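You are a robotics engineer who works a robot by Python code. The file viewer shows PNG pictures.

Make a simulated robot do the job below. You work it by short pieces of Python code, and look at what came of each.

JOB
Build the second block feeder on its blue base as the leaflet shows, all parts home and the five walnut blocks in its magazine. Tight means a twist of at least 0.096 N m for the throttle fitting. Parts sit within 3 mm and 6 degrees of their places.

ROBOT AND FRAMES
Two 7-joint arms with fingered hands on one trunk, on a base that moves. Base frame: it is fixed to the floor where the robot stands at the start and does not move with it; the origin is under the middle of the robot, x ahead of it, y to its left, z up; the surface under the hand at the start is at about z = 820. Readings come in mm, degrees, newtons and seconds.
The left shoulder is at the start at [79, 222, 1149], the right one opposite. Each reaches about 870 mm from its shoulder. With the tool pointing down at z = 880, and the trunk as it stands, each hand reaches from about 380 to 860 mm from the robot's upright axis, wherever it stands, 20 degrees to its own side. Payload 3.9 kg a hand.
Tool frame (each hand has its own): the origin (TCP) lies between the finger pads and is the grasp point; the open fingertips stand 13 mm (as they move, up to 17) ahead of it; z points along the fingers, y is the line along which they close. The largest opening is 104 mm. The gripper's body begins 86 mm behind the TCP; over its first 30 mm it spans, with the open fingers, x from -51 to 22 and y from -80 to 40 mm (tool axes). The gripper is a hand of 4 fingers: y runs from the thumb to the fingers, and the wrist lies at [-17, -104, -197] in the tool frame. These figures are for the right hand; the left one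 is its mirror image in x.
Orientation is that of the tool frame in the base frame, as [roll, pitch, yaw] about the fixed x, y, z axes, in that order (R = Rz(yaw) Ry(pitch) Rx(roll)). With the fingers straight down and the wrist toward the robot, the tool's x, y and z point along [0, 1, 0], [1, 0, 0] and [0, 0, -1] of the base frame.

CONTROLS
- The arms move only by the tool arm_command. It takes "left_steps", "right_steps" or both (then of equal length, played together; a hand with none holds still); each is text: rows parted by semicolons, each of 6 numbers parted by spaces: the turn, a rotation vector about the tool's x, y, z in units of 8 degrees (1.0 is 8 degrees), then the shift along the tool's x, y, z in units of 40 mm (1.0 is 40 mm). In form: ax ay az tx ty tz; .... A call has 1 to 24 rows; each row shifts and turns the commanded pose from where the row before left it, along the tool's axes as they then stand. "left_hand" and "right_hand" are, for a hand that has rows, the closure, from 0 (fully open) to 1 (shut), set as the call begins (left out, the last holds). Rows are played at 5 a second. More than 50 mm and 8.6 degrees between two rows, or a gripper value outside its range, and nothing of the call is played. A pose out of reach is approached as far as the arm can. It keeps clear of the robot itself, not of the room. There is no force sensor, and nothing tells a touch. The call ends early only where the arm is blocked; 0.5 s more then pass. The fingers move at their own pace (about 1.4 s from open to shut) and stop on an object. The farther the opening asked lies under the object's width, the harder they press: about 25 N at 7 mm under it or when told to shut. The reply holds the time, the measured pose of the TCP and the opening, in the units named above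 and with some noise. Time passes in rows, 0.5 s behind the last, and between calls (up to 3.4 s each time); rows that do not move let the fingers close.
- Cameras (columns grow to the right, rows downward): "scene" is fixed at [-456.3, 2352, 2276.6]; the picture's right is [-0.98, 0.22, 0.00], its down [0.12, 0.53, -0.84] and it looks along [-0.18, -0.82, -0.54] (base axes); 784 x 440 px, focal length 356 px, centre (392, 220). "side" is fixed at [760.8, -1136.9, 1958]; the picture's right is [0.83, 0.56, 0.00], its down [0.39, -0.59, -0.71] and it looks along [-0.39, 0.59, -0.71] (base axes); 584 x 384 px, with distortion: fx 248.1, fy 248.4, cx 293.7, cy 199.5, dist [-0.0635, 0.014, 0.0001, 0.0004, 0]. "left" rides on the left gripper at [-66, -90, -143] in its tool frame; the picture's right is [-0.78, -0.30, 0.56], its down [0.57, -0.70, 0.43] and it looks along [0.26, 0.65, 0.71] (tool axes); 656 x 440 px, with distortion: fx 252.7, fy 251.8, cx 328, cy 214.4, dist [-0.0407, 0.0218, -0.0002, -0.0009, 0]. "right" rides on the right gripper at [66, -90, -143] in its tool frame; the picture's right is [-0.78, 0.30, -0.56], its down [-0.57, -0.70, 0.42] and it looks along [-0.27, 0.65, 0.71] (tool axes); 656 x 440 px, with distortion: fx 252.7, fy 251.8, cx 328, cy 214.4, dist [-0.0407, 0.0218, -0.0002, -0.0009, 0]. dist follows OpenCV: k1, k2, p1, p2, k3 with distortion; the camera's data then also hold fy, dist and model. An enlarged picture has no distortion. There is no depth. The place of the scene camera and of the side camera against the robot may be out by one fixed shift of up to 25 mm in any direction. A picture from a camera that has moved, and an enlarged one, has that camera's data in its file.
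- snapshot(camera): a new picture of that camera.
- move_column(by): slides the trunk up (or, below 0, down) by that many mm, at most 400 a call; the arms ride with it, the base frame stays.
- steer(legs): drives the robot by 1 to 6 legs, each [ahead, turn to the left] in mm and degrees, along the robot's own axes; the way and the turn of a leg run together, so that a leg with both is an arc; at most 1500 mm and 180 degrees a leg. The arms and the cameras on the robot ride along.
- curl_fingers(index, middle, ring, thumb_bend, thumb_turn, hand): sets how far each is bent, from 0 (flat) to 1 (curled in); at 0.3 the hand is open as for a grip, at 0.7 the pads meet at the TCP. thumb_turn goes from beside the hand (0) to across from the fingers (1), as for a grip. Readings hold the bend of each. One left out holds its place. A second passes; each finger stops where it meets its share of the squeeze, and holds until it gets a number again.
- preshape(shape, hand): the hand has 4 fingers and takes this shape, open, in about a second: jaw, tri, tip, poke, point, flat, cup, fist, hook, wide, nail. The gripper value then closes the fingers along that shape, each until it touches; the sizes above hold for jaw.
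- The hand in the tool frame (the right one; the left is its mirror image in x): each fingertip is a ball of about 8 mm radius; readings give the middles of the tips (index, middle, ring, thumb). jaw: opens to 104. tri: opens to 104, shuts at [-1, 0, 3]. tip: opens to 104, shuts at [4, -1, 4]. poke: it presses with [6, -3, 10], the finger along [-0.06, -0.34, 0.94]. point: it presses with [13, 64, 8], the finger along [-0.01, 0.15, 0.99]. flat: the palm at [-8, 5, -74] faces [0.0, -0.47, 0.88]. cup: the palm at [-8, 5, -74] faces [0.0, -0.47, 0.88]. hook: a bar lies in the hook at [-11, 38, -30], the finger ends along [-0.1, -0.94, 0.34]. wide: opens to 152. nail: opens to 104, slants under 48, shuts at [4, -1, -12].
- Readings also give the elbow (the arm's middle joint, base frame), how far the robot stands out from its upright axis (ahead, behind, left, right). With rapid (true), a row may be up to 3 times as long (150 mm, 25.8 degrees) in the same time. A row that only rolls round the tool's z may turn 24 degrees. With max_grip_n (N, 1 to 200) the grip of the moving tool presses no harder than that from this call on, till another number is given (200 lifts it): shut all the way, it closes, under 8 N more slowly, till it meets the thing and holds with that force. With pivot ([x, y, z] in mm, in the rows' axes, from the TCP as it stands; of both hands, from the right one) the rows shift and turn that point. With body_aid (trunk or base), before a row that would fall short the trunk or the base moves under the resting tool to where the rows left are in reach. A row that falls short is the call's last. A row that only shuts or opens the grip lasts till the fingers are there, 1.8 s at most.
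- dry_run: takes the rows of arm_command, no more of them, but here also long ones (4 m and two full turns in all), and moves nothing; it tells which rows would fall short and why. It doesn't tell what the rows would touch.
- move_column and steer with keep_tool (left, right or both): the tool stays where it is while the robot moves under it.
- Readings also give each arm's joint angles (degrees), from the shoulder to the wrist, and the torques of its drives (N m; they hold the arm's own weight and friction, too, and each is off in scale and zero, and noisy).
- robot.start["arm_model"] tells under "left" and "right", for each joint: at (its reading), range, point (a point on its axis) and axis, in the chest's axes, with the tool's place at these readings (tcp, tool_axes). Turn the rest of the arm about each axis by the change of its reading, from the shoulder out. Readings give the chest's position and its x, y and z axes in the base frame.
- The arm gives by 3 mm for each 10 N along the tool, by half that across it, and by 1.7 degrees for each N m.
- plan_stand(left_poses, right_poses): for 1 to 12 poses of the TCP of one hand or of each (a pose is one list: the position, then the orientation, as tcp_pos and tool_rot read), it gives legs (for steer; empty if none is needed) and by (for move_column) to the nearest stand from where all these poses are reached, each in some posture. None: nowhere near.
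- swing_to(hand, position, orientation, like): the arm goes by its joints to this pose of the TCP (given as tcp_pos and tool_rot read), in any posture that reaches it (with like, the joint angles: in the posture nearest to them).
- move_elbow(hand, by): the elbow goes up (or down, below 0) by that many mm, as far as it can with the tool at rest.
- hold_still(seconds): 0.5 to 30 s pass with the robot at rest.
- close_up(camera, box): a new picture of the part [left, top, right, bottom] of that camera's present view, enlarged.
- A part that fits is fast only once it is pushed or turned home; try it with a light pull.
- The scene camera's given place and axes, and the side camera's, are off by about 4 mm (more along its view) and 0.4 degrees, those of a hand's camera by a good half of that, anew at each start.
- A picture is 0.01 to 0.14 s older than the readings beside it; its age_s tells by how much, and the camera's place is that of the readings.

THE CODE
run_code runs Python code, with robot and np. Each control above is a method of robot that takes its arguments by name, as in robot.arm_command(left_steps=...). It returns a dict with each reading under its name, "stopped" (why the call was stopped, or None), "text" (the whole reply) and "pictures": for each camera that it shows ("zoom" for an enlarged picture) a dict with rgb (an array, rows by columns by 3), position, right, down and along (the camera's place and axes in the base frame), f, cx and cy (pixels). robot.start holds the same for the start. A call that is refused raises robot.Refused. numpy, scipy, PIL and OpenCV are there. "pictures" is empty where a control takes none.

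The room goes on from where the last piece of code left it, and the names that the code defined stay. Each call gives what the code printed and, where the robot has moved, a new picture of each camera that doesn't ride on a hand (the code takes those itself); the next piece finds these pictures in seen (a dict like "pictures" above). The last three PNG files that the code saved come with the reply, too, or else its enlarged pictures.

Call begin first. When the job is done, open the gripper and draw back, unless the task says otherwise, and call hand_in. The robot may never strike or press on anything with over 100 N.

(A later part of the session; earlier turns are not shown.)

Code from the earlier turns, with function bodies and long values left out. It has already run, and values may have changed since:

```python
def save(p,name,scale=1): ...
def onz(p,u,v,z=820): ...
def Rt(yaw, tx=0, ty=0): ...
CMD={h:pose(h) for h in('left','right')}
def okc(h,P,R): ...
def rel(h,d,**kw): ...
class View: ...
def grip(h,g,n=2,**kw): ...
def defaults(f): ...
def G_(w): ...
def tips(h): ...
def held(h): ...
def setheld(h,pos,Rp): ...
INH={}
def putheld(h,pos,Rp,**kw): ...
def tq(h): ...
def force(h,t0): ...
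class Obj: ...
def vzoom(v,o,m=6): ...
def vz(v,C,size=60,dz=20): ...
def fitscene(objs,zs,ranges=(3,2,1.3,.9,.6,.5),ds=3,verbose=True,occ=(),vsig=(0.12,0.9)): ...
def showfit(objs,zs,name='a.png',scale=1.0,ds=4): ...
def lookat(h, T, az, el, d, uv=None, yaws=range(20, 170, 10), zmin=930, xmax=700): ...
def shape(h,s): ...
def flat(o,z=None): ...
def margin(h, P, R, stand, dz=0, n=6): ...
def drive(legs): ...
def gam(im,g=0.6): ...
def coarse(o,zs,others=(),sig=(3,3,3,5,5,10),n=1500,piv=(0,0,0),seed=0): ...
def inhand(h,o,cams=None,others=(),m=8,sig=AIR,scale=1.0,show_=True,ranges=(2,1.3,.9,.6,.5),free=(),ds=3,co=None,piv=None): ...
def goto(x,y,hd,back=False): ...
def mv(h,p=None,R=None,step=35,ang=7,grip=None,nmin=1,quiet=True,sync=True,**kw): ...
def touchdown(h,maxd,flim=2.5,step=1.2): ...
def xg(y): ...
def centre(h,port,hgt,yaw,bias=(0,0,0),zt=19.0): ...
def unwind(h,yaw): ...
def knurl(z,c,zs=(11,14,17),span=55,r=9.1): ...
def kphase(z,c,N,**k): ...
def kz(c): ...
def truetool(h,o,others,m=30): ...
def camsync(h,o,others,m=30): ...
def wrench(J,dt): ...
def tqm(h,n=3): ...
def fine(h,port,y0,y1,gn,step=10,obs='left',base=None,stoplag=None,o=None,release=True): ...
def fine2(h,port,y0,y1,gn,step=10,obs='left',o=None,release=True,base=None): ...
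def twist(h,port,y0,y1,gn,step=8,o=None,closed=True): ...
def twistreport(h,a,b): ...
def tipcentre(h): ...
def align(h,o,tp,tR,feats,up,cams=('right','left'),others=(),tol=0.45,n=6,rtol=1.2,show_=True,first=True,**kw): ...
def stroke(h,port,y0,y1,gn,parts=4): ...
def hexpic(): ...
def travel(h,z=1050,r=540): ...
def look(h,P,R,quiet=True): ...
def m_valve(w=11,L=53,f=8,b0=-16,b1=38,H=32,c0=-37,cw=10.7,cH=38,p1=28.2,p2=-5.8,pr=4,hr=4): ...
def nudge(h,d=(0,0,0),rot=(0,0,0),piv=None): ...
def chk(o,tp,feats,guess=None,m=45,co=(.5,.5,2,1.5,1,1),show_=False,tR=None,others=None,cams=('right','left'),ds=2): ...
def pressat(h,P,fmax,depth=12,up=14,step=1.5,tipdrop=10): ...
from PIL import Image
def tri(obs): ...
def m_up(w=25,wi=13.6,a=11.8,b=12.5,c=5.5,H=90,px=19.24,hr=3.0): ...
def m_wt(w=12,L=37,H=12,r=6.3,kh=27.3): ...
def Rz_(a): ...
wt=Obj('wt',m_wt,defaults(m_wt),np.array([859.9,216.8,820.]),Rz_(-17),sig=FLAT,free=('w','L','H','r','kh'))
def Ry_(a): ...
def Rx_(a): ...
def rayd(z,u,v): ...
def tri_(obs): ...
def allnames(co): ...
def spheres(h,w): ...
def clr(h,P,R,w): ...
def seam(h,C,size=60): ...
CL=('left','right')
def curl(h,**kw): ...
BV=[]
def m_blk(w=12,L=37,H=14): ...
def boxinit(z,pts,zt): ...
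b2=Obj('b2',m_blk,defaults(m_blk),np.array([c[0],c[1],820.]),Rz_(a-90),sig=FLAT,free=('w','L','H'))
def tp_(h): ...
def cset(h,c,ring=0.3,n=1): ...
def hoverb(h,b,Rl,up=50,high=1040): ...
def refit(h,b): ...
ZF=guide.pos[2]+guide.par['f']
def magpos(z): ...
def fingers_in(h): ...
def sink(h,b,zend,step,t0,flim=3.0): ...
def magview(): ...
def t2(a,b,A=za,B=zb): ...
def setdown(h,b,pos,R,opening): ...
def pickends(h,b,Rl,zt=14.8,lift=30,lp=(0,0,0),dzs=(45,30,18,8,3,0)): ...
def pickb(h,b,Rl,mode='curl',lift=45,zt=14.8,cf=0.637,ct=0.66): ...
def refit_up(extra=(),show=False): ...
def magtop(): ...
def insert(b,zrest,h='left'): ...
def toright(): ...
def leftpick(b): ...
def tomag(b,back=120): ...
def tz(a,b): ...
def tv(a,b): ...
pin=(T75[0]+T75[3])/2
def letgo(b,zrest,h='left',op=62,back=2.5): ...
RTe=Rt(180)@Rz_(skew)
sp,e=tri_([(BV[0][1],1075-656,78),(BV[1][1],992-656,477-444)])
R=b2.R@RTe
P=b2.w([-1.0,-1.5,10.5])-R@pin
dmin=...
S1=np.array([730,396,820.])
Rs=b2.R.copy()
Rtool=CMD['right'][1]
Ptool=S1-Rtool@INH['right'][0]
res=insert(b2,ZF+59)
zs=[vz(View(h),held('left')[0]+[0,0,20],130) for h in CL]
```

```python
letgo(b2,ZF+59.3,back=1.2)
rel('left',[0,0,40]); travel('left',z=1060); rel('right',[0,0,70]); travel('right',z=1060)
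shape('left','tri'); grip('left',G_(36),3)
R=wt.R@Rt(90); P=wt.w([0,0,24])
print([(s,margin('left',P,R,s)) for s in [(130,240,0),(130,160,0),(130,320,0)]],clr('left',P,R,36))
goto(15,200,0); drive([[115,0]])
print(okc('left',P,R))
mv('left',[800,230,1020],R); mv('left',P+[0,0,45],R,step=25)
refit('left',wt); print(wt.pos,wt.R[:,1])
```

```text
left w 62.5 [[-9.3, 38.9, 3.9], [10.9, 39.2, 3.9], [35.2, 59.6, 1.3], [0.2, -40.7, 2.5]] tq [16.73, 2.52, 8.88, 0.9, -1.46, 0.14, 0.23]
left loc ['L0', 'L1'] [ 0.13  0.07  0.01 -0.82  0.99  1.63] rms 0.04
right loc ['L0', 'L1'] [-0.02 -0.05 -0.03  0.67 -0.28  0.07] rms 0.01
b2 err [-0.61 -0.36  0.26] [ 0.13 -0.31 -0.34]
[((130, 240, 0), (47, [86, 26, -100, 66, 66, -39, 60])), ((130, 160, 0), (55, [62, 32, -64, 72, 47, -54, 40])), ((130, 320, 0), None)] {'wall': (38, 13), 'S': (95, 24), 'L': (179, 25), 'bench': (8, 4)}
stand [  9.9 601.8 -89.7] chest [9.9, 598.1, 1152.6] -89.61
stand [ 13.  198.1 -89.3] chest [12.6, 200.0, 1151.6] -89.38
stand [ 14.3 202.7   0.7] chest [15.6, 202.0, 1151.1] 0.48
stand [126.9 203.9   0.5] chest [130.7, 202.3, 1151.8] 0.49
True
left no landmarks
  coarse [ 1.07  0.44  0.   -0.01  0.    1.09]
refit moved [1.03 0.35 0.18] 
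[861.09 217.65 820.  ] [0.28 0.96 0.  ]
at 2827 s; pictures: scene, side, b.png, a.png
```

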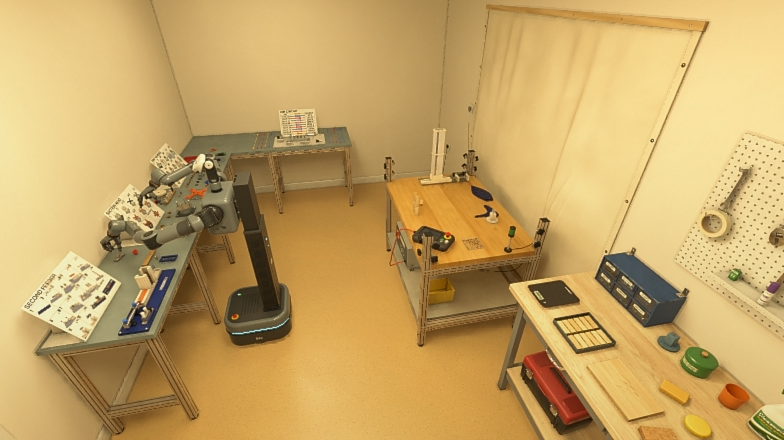

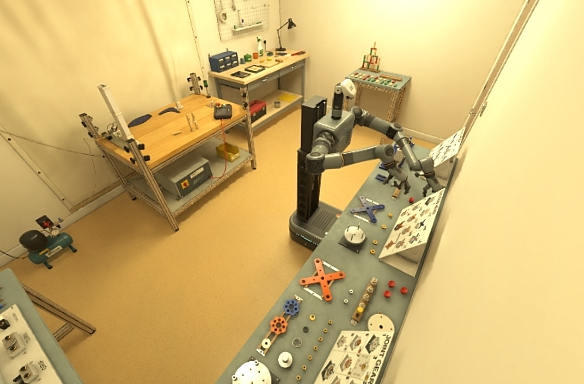

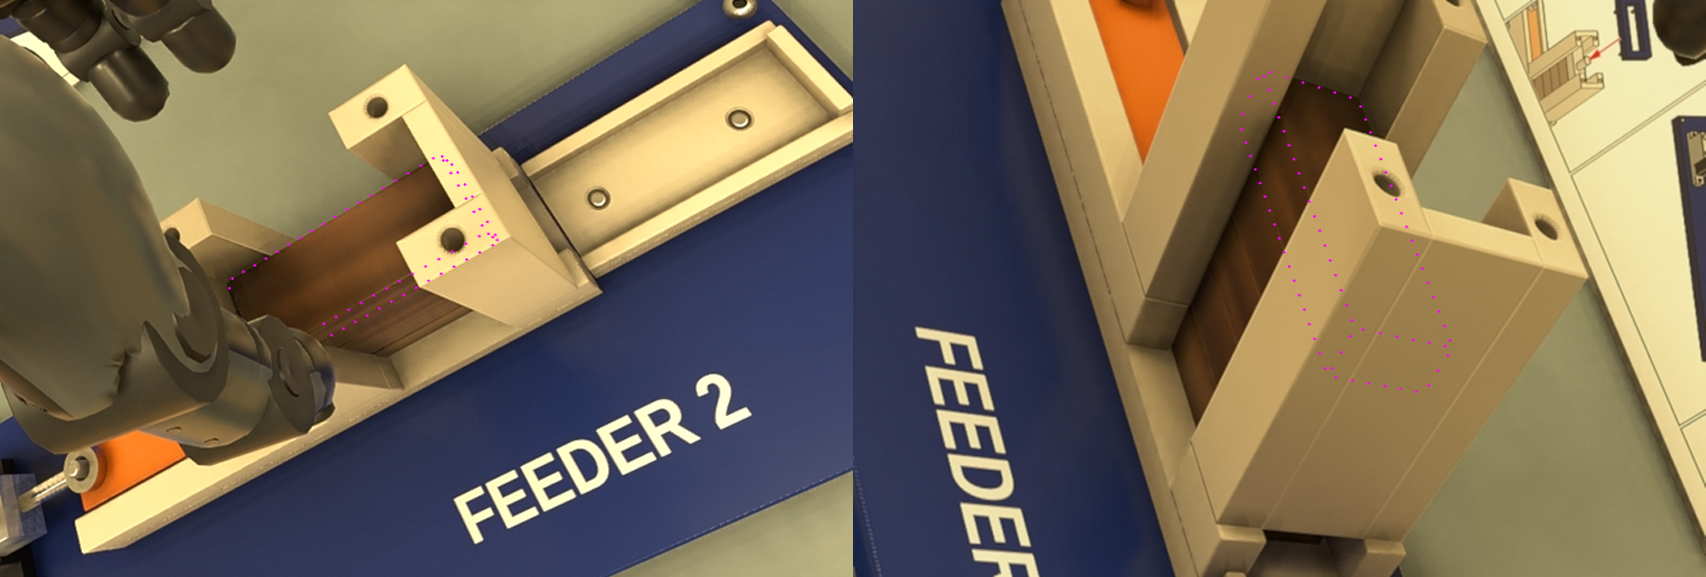

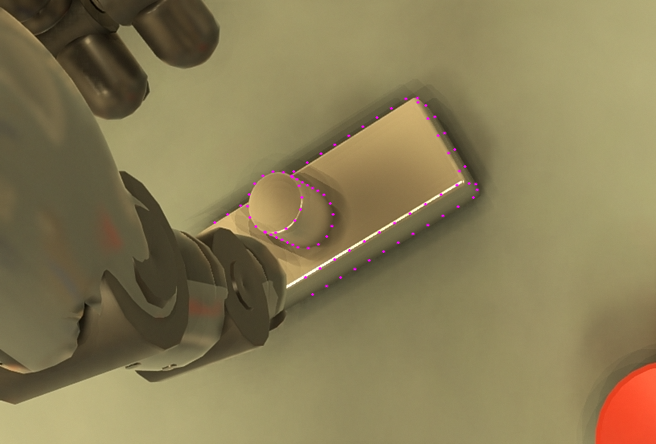

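```python
R=wt.R@Rt(90); P=wt.w([0,0,25.8])-R@np.array([1.0,-1.8,0])
for i,dz in enumerate((25,12,5,0)):
    t0=tq('left'); mv('left',P+[0,0,dz],R,step=8); F=force('left',t0); assert i==0 or F[2]>-4,F
grip('left',G_(16),3); grip('left',1.0,4,max_grip_n=200); tips('left')
setheld('left',wt.pos,wt.R)
t0=tq('left')
rel('left',[0,0,8],step=4); print(force('left',t0)); robot.hold_still(seconds=2)
tips('left')
inhand('left',wt,cams=('left',),m=30,co=(1,1,1,2,2,2)); print(INH['left'][0])
```

```text
left w 4.0 [[-8.1, 11.0, 4.3], [11.5, 4.0, 1.9], [29.9, -6.9, -60.2], [0.8, -11.0, 2.0]] tq [20.78, 3.43, 7.45, 1.35, -1.2, 0.65, 0.18]
[-0.29  0.34  1.86]
left w 0.0 [[-8.0, 13.1, 4.7], [10.8, -1.1, 0.8], [29.7, -3.8, -63.7], [1.2, -8.4, 2.6]] tq [21.88, 3.07, 8.17, 1.23, -1.4, 0.68, 0.2]
  coarse [ 2.25 -1.89  1.71  1.92  1.48 -2.39]
  wt [864.34 216.76 828.32] rpy [  3.39   6.42 -20.85] ['42/57'] sd [1.03 0.96 1.3  0.71 0.83 0.44] 
[ 1.21  1.66 25.58]
at 2836 s; pictures: scene, side, a.png
```

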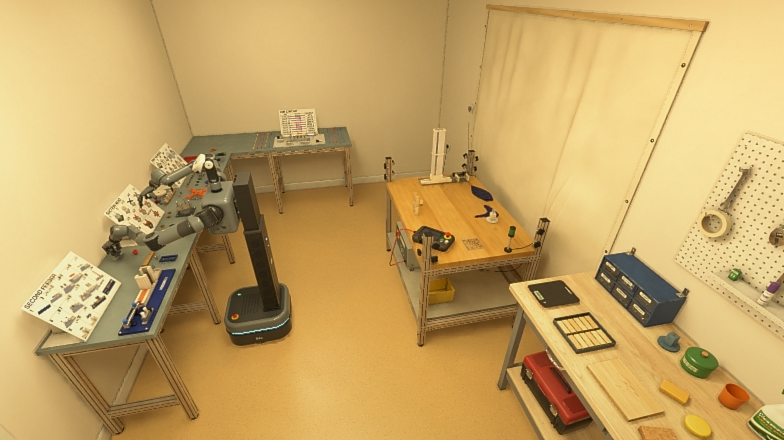

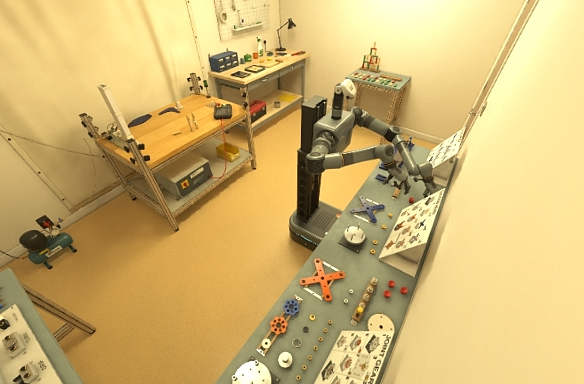

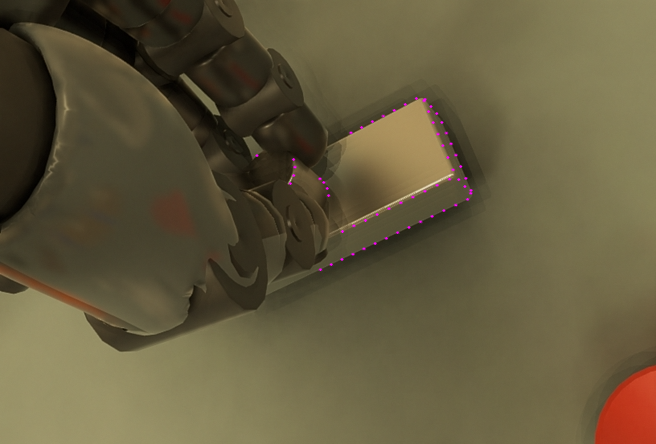

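```python
touchdown('left',11,flim=3.5)
grip('left',G_(42),5); tips('left')
rel('left',[0,0,45],step=12)
flat(wt,820); wt.R=Rz_(-20); refit('left',wt); print(wt.pos,wt.R[:,1])
R=wt.R@Rt(90); P=wt.w([0,0,17])-R@np.array([1.0,-0.5,0])
for i,dz in enumerate((25,12,4,0)):
    t0=tq('left'); mv('left',P+[0,0,dz],R,step=8); F=force('left',t0); assert i==0 or F[2]>-4,F
grip('left',G_(32),3)
touchdown('left',7,flim=2.0,step=1.0)
rel('left',[0,0,1.2],sync=False); print(CMD['left'][0])
grip('left',G_(14),5); tips('left')
setheld('left',wt.pos,wt.R)
rel('left',[0,0,9],step=4); robot.hold_still(seconds=3); tips('left')
wt.pos,wt.R=held('left')
inhand('left',wt,cams=('left',),m=30,co=(1,1,1,1,1,1)); print(INH['left'][0])
```

```text
z,lag,Fz [(849.1, 1.2, -0.8), (847.9, 0.8, -0.4), (846.7, 1.1, -0.9), (845.5, 1.6, -2.8), (844.3, 2.7, -4.4)]
left w 43.0 [[-9.2, 29.2, 4.0], [10.9, 28.7, 4.4], [30.3, -7.1, -54.6], [0.0, -30.0, 1.8]] tq [20.48, 3.54, 7.42, 1.39, -1.23, 0.57, 0.21]
left no landmarks
  coarse [ 0.48 -3.09  0.    0.02 -0.01 -1.14]
refit moved [ 0.55 -3.21  0.  ] 
[864.89 213.55 820.  ] [0.37 0.93 0.  ]
z,lag,Fz [(836.2, -0.3, 0.0), (835.2, 0.3, 0.0), (834.2, 1.2, -0.6), (833.2, 0.1, -1.1), (832.2, 0.3, -3.0)]
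[865.02 212.54 833.37]
left w 18.7 [[-7.9, 17.0, 3.8], [11.2, 16.5, 2.7], [31.0, -7.0, -59.8], [0.9, -16.1, 2.0]] tq [20.42, 3.31, 7.12, 1.39, -1.22, 0.65, 0.24]
left w 19.7 [[-7.9, 17.0, 3.8], [11.2, 16.5, 2.7], [30.8, -4.2, -63.9], [1.0, -18.1, 1.5]] tq [22.06, 3.58, 8.06, 1.37, -1.32, 0.77, 0.2]
  coarse [ 1.44  0.1  -0.04  0.14  0.74  0.66]
  wt [866.47 213.7  828.  ] rpy [ -0.42   2.29 -20.87] ['60/70'] sd [0.98 0.95 1.02 0.55 0.68 0.44] 
[ 1.6   0.84 14.21]
at 2860 s; pictures: scene, side, a.png
```

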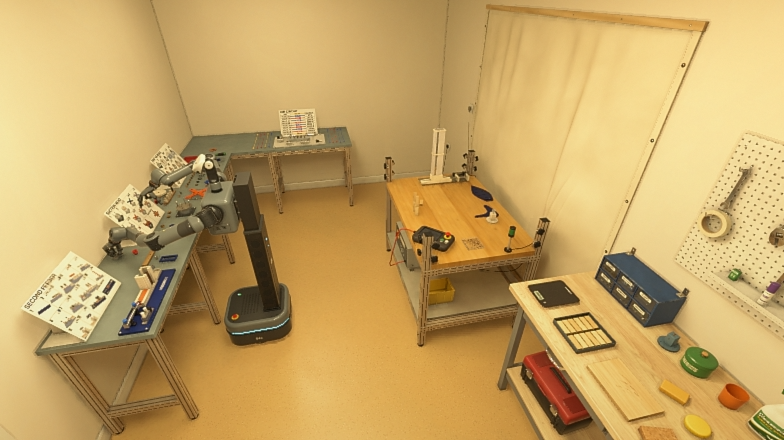

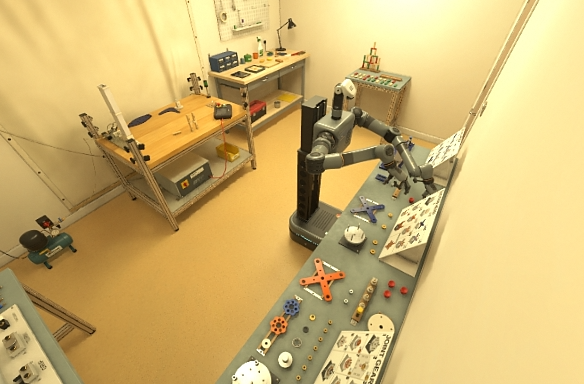

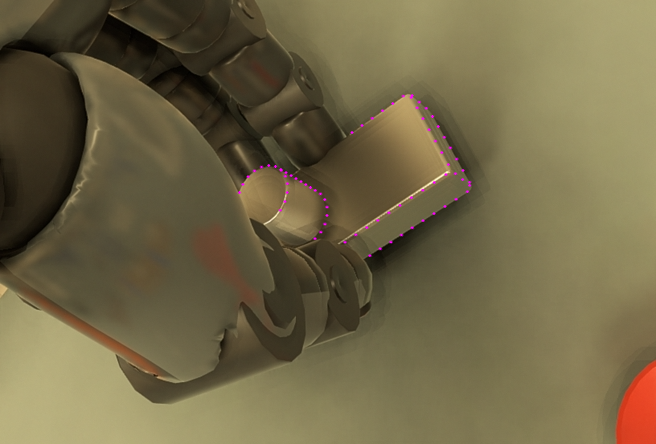

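```python
z0=vzoom(View('left'),wt,20); I0=INH['left'][0].copy()
for i in range(3):
    rel('left',[0,0,20],step=40,sync=False); rel('left',[0,0,-20],step=40,sync=False)
rel('left',[0,20,0],step=40,sync=False); rel('left',[0,-20,0],step=40,sync=False)
robot.hold_still(seconds=30); tips('left')
inhand('left',wt,cams=('left',),m=30,co=(1,1,1,1,1,1)); print(INH['left'][0]-I0)
z1=vzoom(View('left'),wt,20)
Image.fromarray(np.hstack([z0['rgb'],z1['rgb']])).save('b.png')
```

```text
left no landmarks
left w 19.4 [[-7.9, 17.0, 3.8], [10.2, 16.8, 4.4], [30.8, -4.2, -63.9], [1.2, -18.2, 2.1]] tq [21.37, 3.82, 8.1, 1.67, -1.41, 0.89, 0.24]
  coarse [-0.62  1.09  0.07 -0.32 -0.1  -0.55]
  wt [865.66 214.66 828.42] rpy [ -0.48   2.73 -21.37] ['61/71'] sd [0.98 0.95 1.02 0.56 0.63 0.44] 
[ 0.58 -1.11 -0.42]
left no landmarks
at 2896 s; pictures: scene, side, a.png, b.png
```

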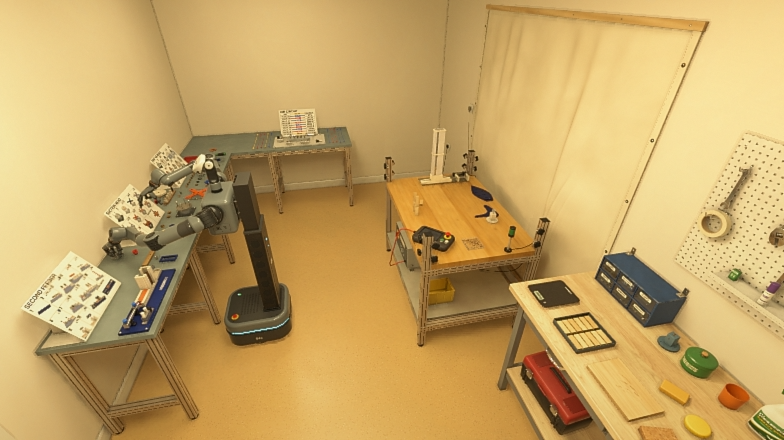

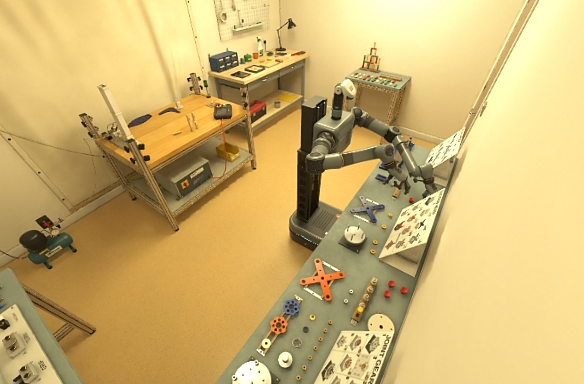

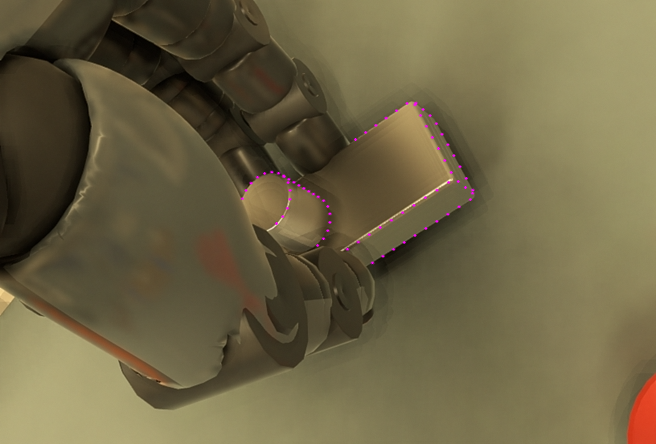

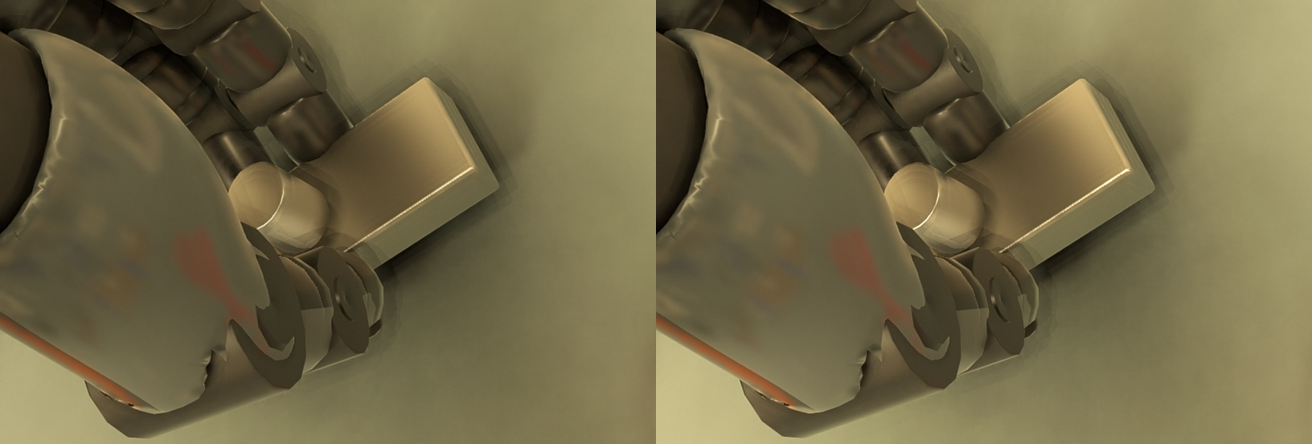

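```python
rel('left',[0,0,80],step=20); rel('left',[-100,20,100],step=25); travel('left',z=1060)
tomag(wt,back=115)
refit_up([wt])
```

```text
stand [ 16.6 201.9   0.3] chest [12.2, 204.1, 1144.7] 0.48
stand [ 13.4 202.2  90.4] chest [13.5, 202.7, 1144.0] 90.36
stand [ 11.1 599.2  90.3] chest [10.2, 595.1, 1145.0] 90.48
stand [ 13.6 596.8  -0.4] chest [10.5, 598.7, 1143.1] -0.37
  coarse [ 0.56  0.81  1.38  0.17 -0.99  0.97]
  wt [570.44 571.04 968.74] rpy [ 0.94 -0.89  0.76] ['65/83', '76/115'] sd [0.19 0.15 0.16 0.25 0.34 0.27] 
  upA (fixed) ['155/203', '97/144']
  upB (fixed) ['76/93', '149/206']
  guide (fixed) ['119/141', '173/214']
[ 0.78  0.58 16.13]
INH [ 2.93  0.66 12.32] [ 1.99  0.57 -1.46]
tips in block [[15.3, -11.4, 9.8], [16.8, 8.3, 9.8], [-6.8, 28.8, 75.7], [-18.7, -2.4, 10.6]]
left loc ['L0', 'L1'] [-0.   -0.03  0.    0.46  0.09 -0.4 ] rms 0.02
right loc ['L0', 'L1'] [ 0.03 -0.03  0.    0.19 -0.72  0.51] rms 0.06
upA [-0.46 -0.03  0.24] [-0.05  0.1  -0.39] top [ -0.68 -38.28  -1.03]
upB [-0.15  0.28  0.42] [0.21 0.03 0.39] top [-0.04 38.88 -1.03]
at 2923 s; pictures: scene, side, a.png
```

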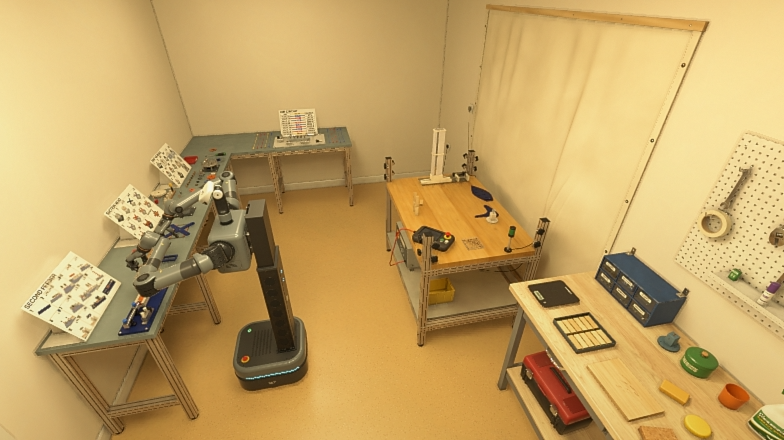

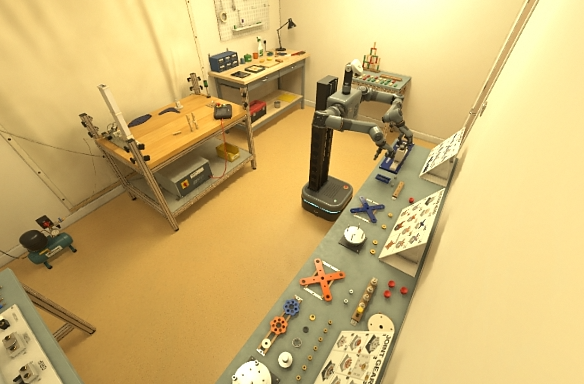

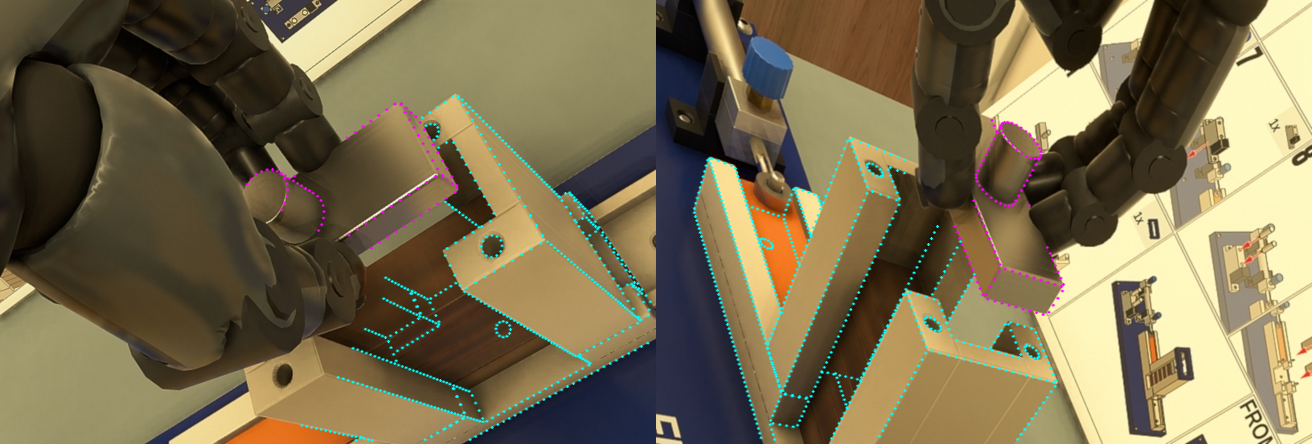

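```python
zr=ZF+74.3
res=insert(wt,zr); print(res, CMD['left'][0], (CMD['left'][0]+CMD['left'][1]@INH['left'][0])[2]-zr)
zs=[vz(View(h),held('left')[0]+[0,0,20],130) for h in CL]
Image.fromarray(np.hstack([z['rgb'] for z in zs])).resize((1968,666)).save('b.png')
```

```text
target [-0.36  0.3   0.  ]
 align 0 [[-0.48, -0.15, 3.85], [-0.65, -0.15, 4.59]] rot [-0.56  0.37 -0.13] ['79/98', '98/131']
 align 1 [[-0.56, -0.28, 3.51], [-0.67, -0.27, 4.22]] rot [-0.55  0.36 -0.09] ['79/99', '98/135']
 align 2 [[-0.17, -0.32, 3.62], [-0.35, -0.32, 4.4]] rot [-0.59  0.37 -0.14] ['80/100', '96/135']
 align 3 [[0.15, -0.36, 3.78], [-0.08, -0.36, 4.56]] rot [-0.59  0.4  -0.18] ['79/99', '96/134']
 align 4 [[0.43, -0.5, 3.92], [0.29, -0.49, 4.68]] rot [-0.58  0.31 -0.11] ['79/102', '94/137']
 align 5 [[0.44, -0.49, 3.91], [0.24, -0.48, 4.71]] rot [-0.6   0.36 -0.15] ['77/100', '93/136']
[(956.9, [-0.9, 0.6, 0.8]), (955.4, [0.4, -0.5, -0.2]), (953.9, [0.6, -0.5, -0.3]), (952.4, [-0.5, 0.3, 0.4]), (950.9, [0.7, -0.4, -0.4]), (949.4, [0.4, -0.5, -0.2]), (947.9, [0.5, -0.3, -0.3]), (946.4, [0.4, -0.3, -0.4]), (944.9, [-0.2, -0.0, 0.1])]
[(944.6, [0.9, -0.4, -0.5]), (940.6, [0.8, -0.4, -0.4]), (936.6, [0.1, -0.3, -0.4]), (932.6, [0.4, -0.3, -0.0])]
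[(928.6, [-0.2, 0.1, -0.0]), (927.1, [-0.1, 0.1, -0.2]), (925.6, [-0.0, -0.0, -0.3]), (924.1, [-1.3, 0.8, 0.0]), (922.6, [-0.9, 0.4, -1.8]), (921.1, [-0.3, 0.4, -3.5])]
touch [568.53 568.63 931.48] -0.9680311790825726
left no landmarks
right loc ['L0', 'L1'] [ 0.04 -0.03  0.01  0.12 -0.73  0.55] rms 0.06
at 2937 s; pictures: scene, side, a.png, b.png
```

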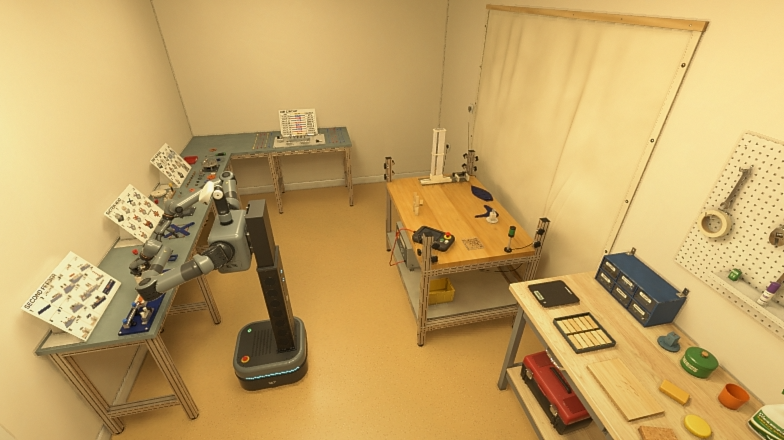

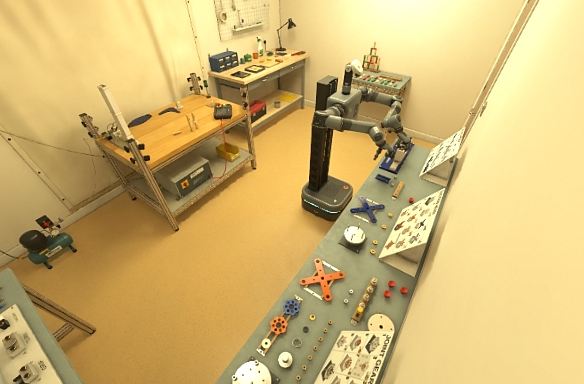

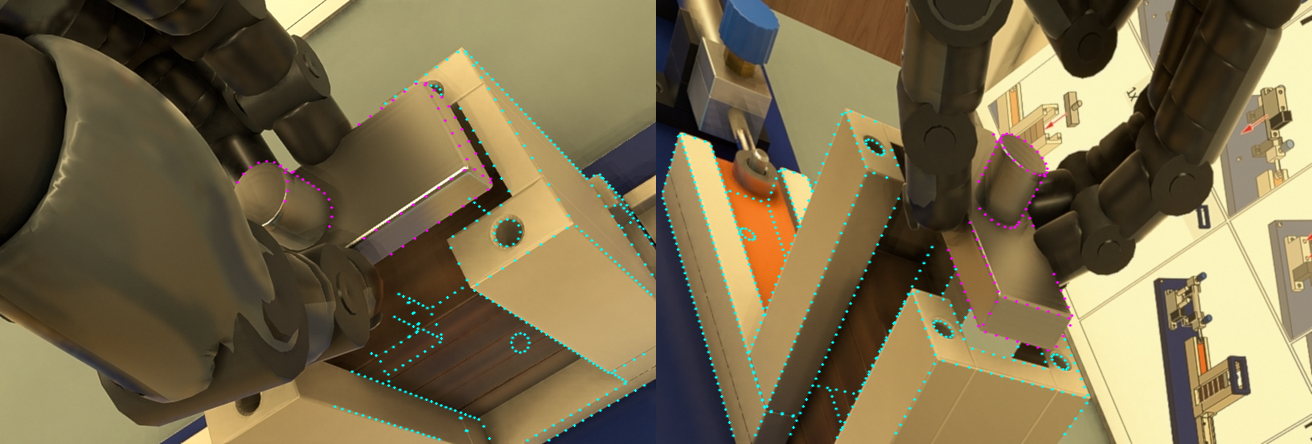

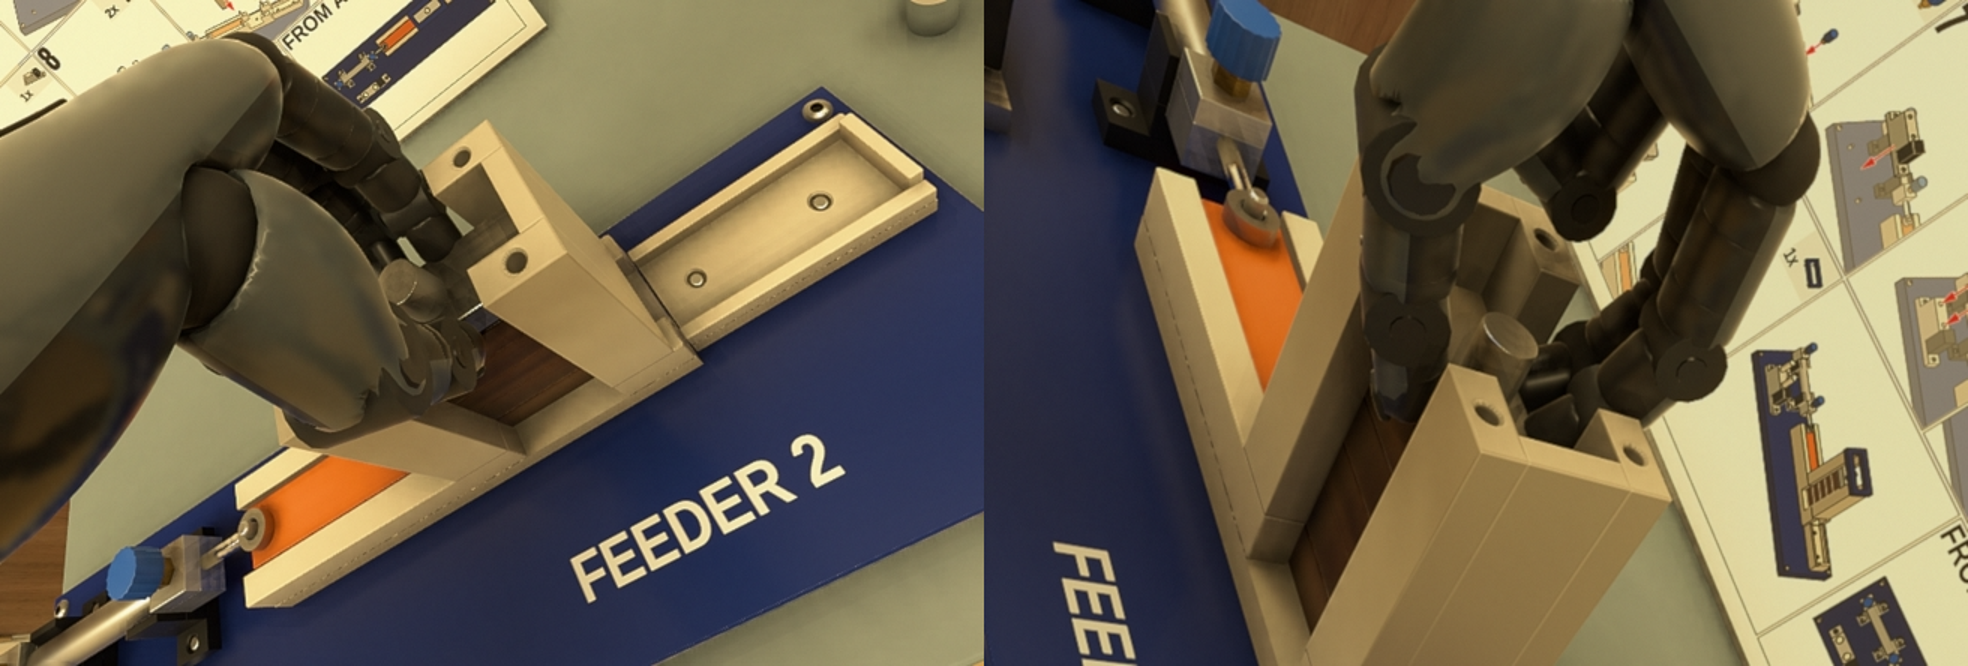

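```python
letgo(wt,zr,op=52,back=0.8)
rel('left',[0,0,40]); travel('left',z=1060)
FC=np.array([546,305,832.])
FV=[]
for az,el,d in ((180,25,260),(225,25,240),(270,25,240),(200,55,200)):
    r=lookat('right',FC,az,el,d,zmin=900)
    print(az,el,None if r is None else (r[0].round(0),r[1][:,2].round(2),clr('right',r[0],r[1],60)))
```

```text
left w 51.9 [[-9.9, 33.4, 4.7], [11.2, 33.8, 3.8], [30.2, -7.0, -54.6], [0.2, -35.3, 1.8]] tq [16.14, 2.46, 8.62, 1.12, -1.5, 0.11, 0.22]
left loc ['L0', 'L1'] [ 0.09 -0.03 -0.03  0.29  0.72  0.68] rms 0.03
right loc ['L0', 'L1'] [ 0.02 -0.03  0.    0.14 -1.    0.46] rms 0.07
wt err [-0.23 -0.38  0.37] [-0.02 -0.09 -0.16]
180 25 None
225 25 None
270 25 None
200 55 (array([591., 230., 903.]), array([ 0.34, -0.17, -0.93]), {'wall': (318, 6), 'S': (202, 1), 'L': (251, 5), 'bench': (63, 2)})
at 2945 s; pictures: scene, side, b.png
```

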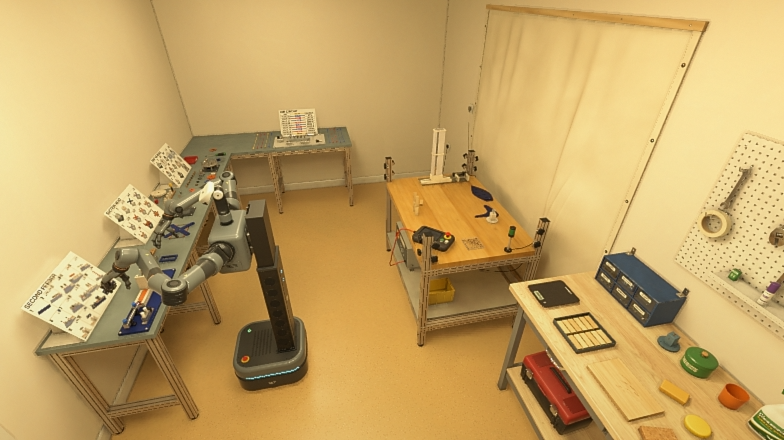

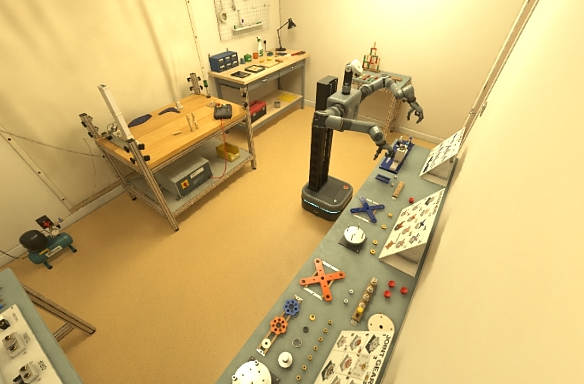

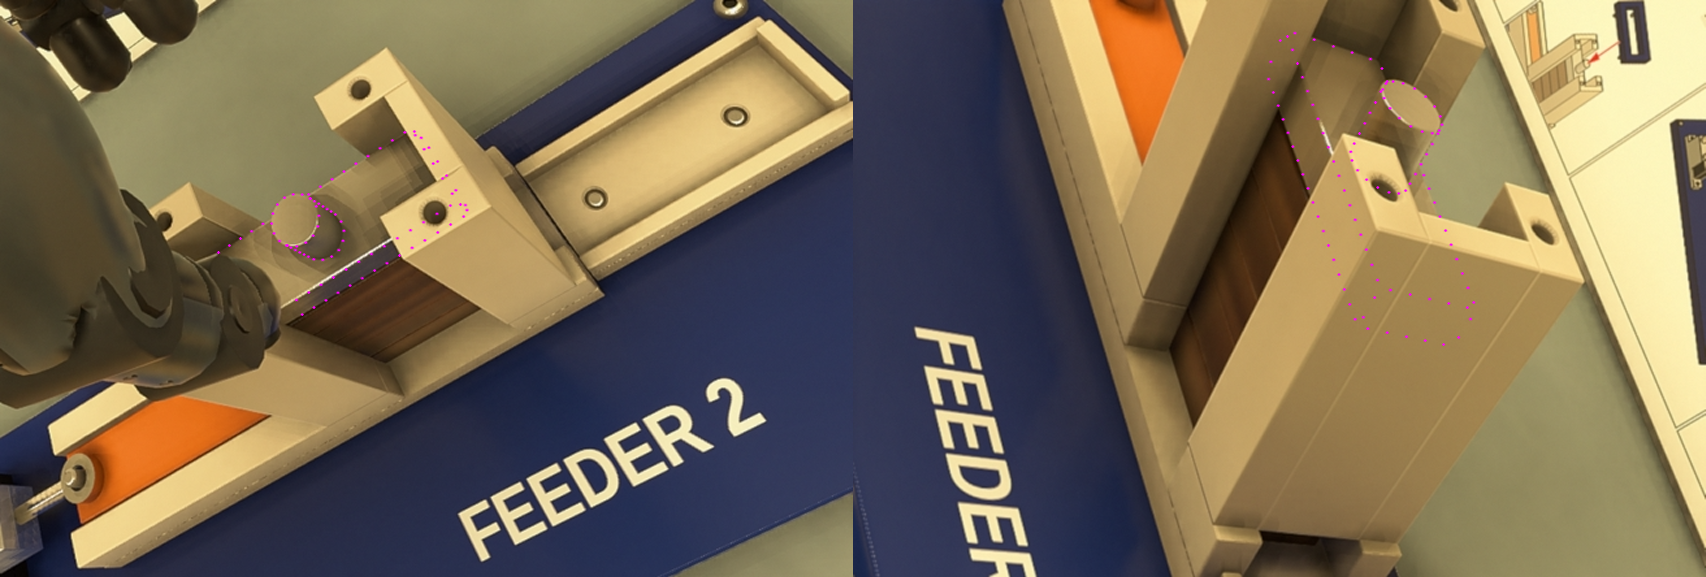

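```python
FV=[]
mv('right',[540,260,990],Rt(135))
for P,R in (([590,220,905],Rt(135)),([590,130,905],Rt(160)),([600,330,930],Rt(80))):
    if okc('right',P,R):
        mv('right',[P[0],P[1],max(P[2],CMD['right'][0][2])],R); mv('right',P,R); robot.hold_still(seconds=0.5)
        FV.append(vz(View('right'),FC,115))
im=np.hstack([z['rgb'] for z in FV]); Image.fromarray(gam(im) if 0 else (255*(im/255.)**0.7).astype(np.uint8)).save('a.png')
```

```text
right no landmarks
right no landmarks
right no landmarks
at 2956 s; pictures: scene, side, a.png
```

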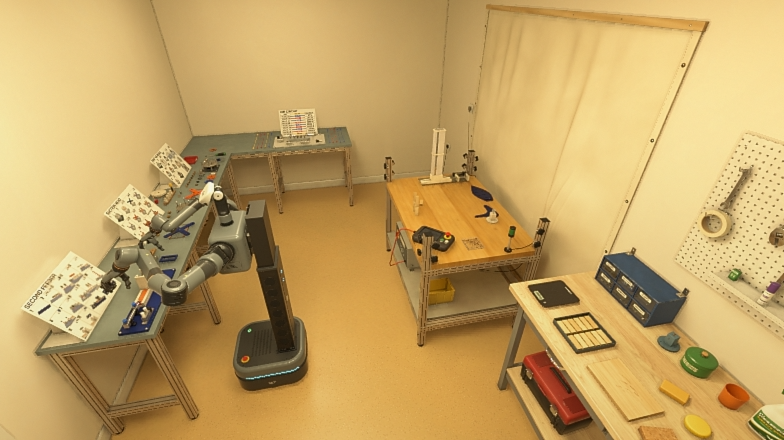

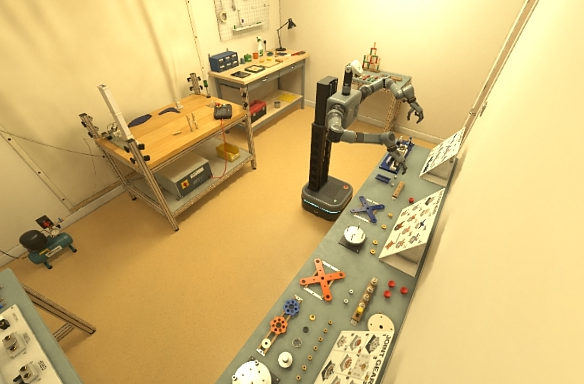

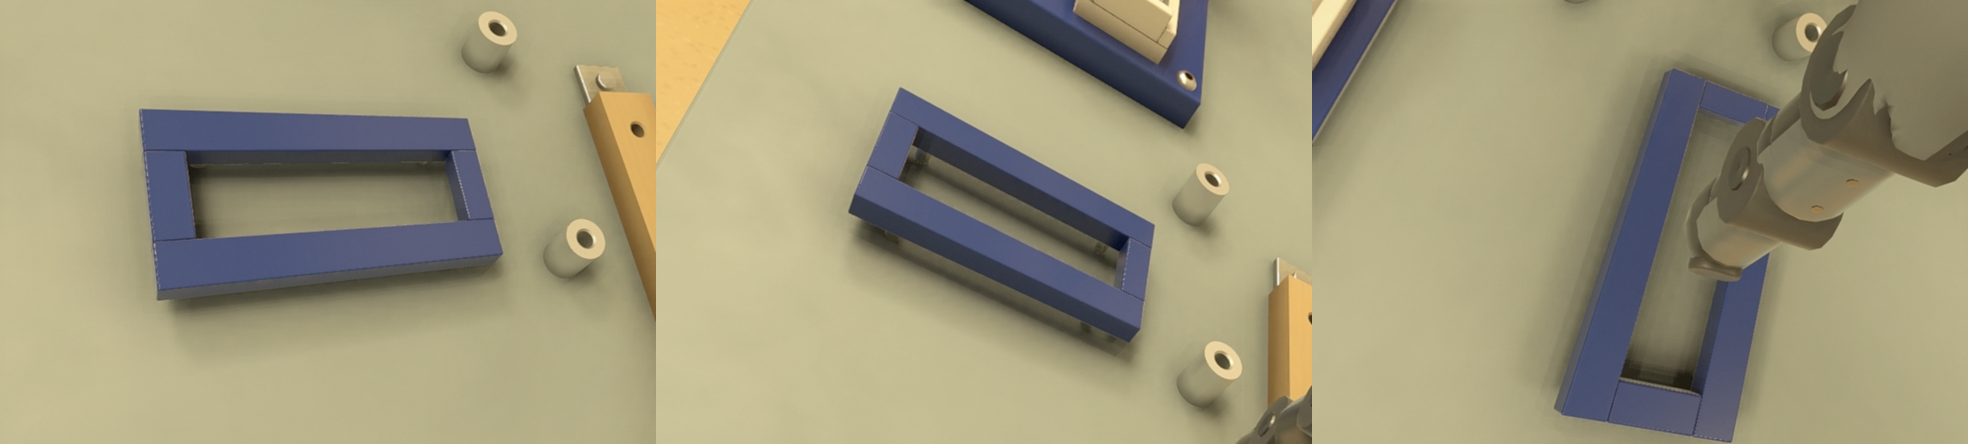

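```python
def m_fr(w=26.5,L=48,wi=13.5,Li=38.5,t=8.5,ph=12,pr=2.5,px=19.24,py=34.04):
    return [('b',wi,w,-L,L,0,t),('b',-w,-wi,-L,L,0,t),('b',-wi,wi,Li,L,0,t),('b',-wi,wi,-L,-Li,0,t)]+[('c',sx*px,sy*py,pr,-ph,0) for sx in (1,-1) for sy in (1,-1)]
Q=np.array([onz(FV[0],u,v,840.7) for u,v in ((139,109),(467,119),(502,253),(157,290))]); print(Q)
c=Q.mean(0); d=(Q[1]+Q[2]-Q[0]-Q[3]); a=np.degrees(np.arctan2(d[1],d[0]))
fr=Obj('fr',m_fr,defaults(m_fr),np.array([c[0],c[1],832.3]),Rz_(a-90),sig=(3,3,2,.2,.2,3),free=('w','L','wi','Li','t'))
coarse(fr,FV,sig=(1.5,1.5,1,.1,.1,1)); fitscene([fr],FV)
showfit([fr],[dict(z,rgb=(255*(z['rgb']/255.)**0.7).astype(np.uint8)) for z in FV],'a.png',scale=1.2)
```

```text
[[495.92 332.25 840.7 ]
 [589.97 328.87 840.7 ]
 [588.16 276.74 840.7 ]
 [494.   279.48 840.7 ]]
  coarse [ 1.49  0.71 -1.35 -0.01 -0.    0.15]
  fr [544.17 305.45 830.53] rpy [  0.17  -0.3  -91.86] ['217/259', '228/260', '161/179'] sd [0.61 0.61 0.84 0.12 0.11 0.09] {'w': 26.9, 'L': 47.7, 'wi': 13.8, 'Li': 38.5, 't': 8.3}
at 2956 s; pictures: a.png
```

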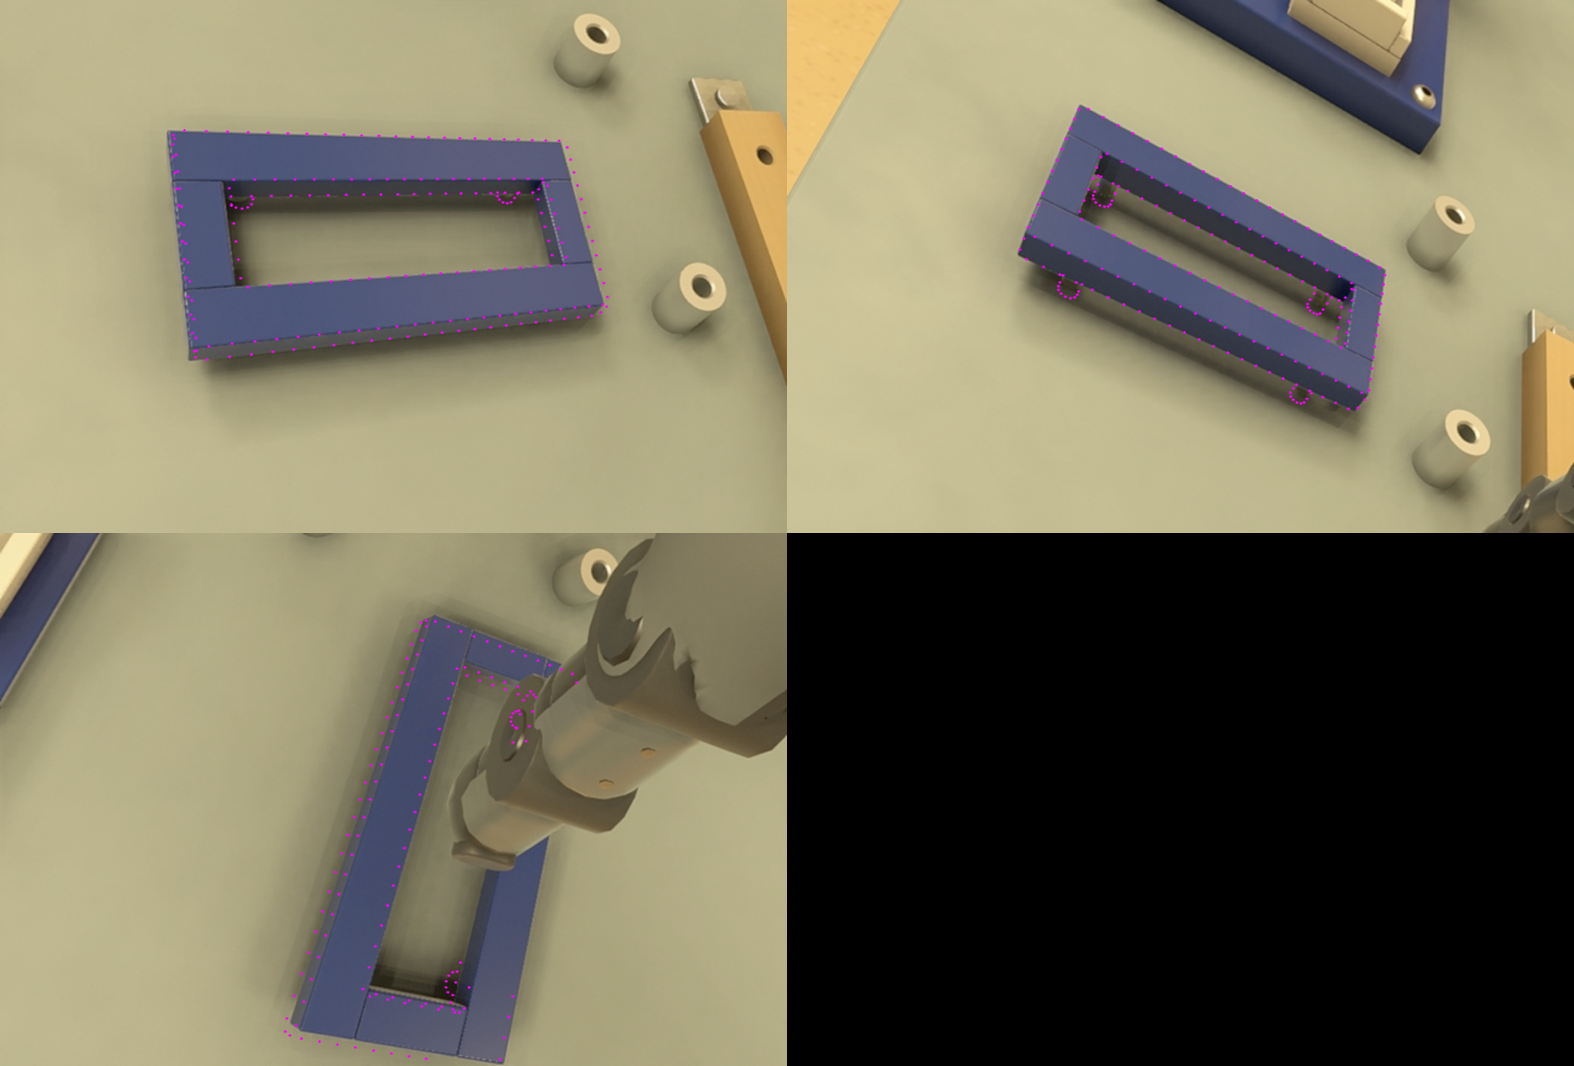

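```python
fr.par['ph']=10.8; fr.free=()
shape('right','tri'); grip('right',G_(68),3)
R=fr.R@Rt(270); print(R[:,1])
P=fr.w([0,0,4.0+3.4])-R@np.array([-0.3,-0.7,0])
print(okc('right',P,R),P)
mv('right',[560,305,960],Rt(130)); mv('right',P+[0,0,90],R); mv('right',P+[0,0,45],R,step=20)
robot.hold_still(seconds=0.5)
z=vzoom(View('right'),fr,15); fr.sig=(3,3,1.5,.2,.2,3)
coarse(fr,[z],sig=(1.5,1.5,1,.1,.1,1)); fitscene([fr],[z]); showfit([fr],[z],'a.png',scale=1.4); tips('right')
```

```text
[ 0.03  1.   -0.01]
True [543.87 306.19 837.92]
right loc ['L0', 'L1'] [-0.01 -0.04 -0.03  1.02 -0.45 -0.2 ] rms 0.03
  coarse [ 0.18 -0.99 -0.48  0.   -0.01 -0.17]
  fr [544.12 304.37 830.54] rpy [  0.19  -0.31 -91.91] ['147/174'] sd [0.36 0.67 0.58 0.18 0.17 0.14] 
right w 66.5 [[11.1, 42.1, 3.9], [-11.0, 41.7, 4.3], [-29.7, -6.0, -54.5], [0.1, -41.9, 1.9]] tq [14.54, 6.27, 10.91, 0.53, -0.11, 0.41, -0.01]
at 2964 s; pictures: scene, side, a.png
```

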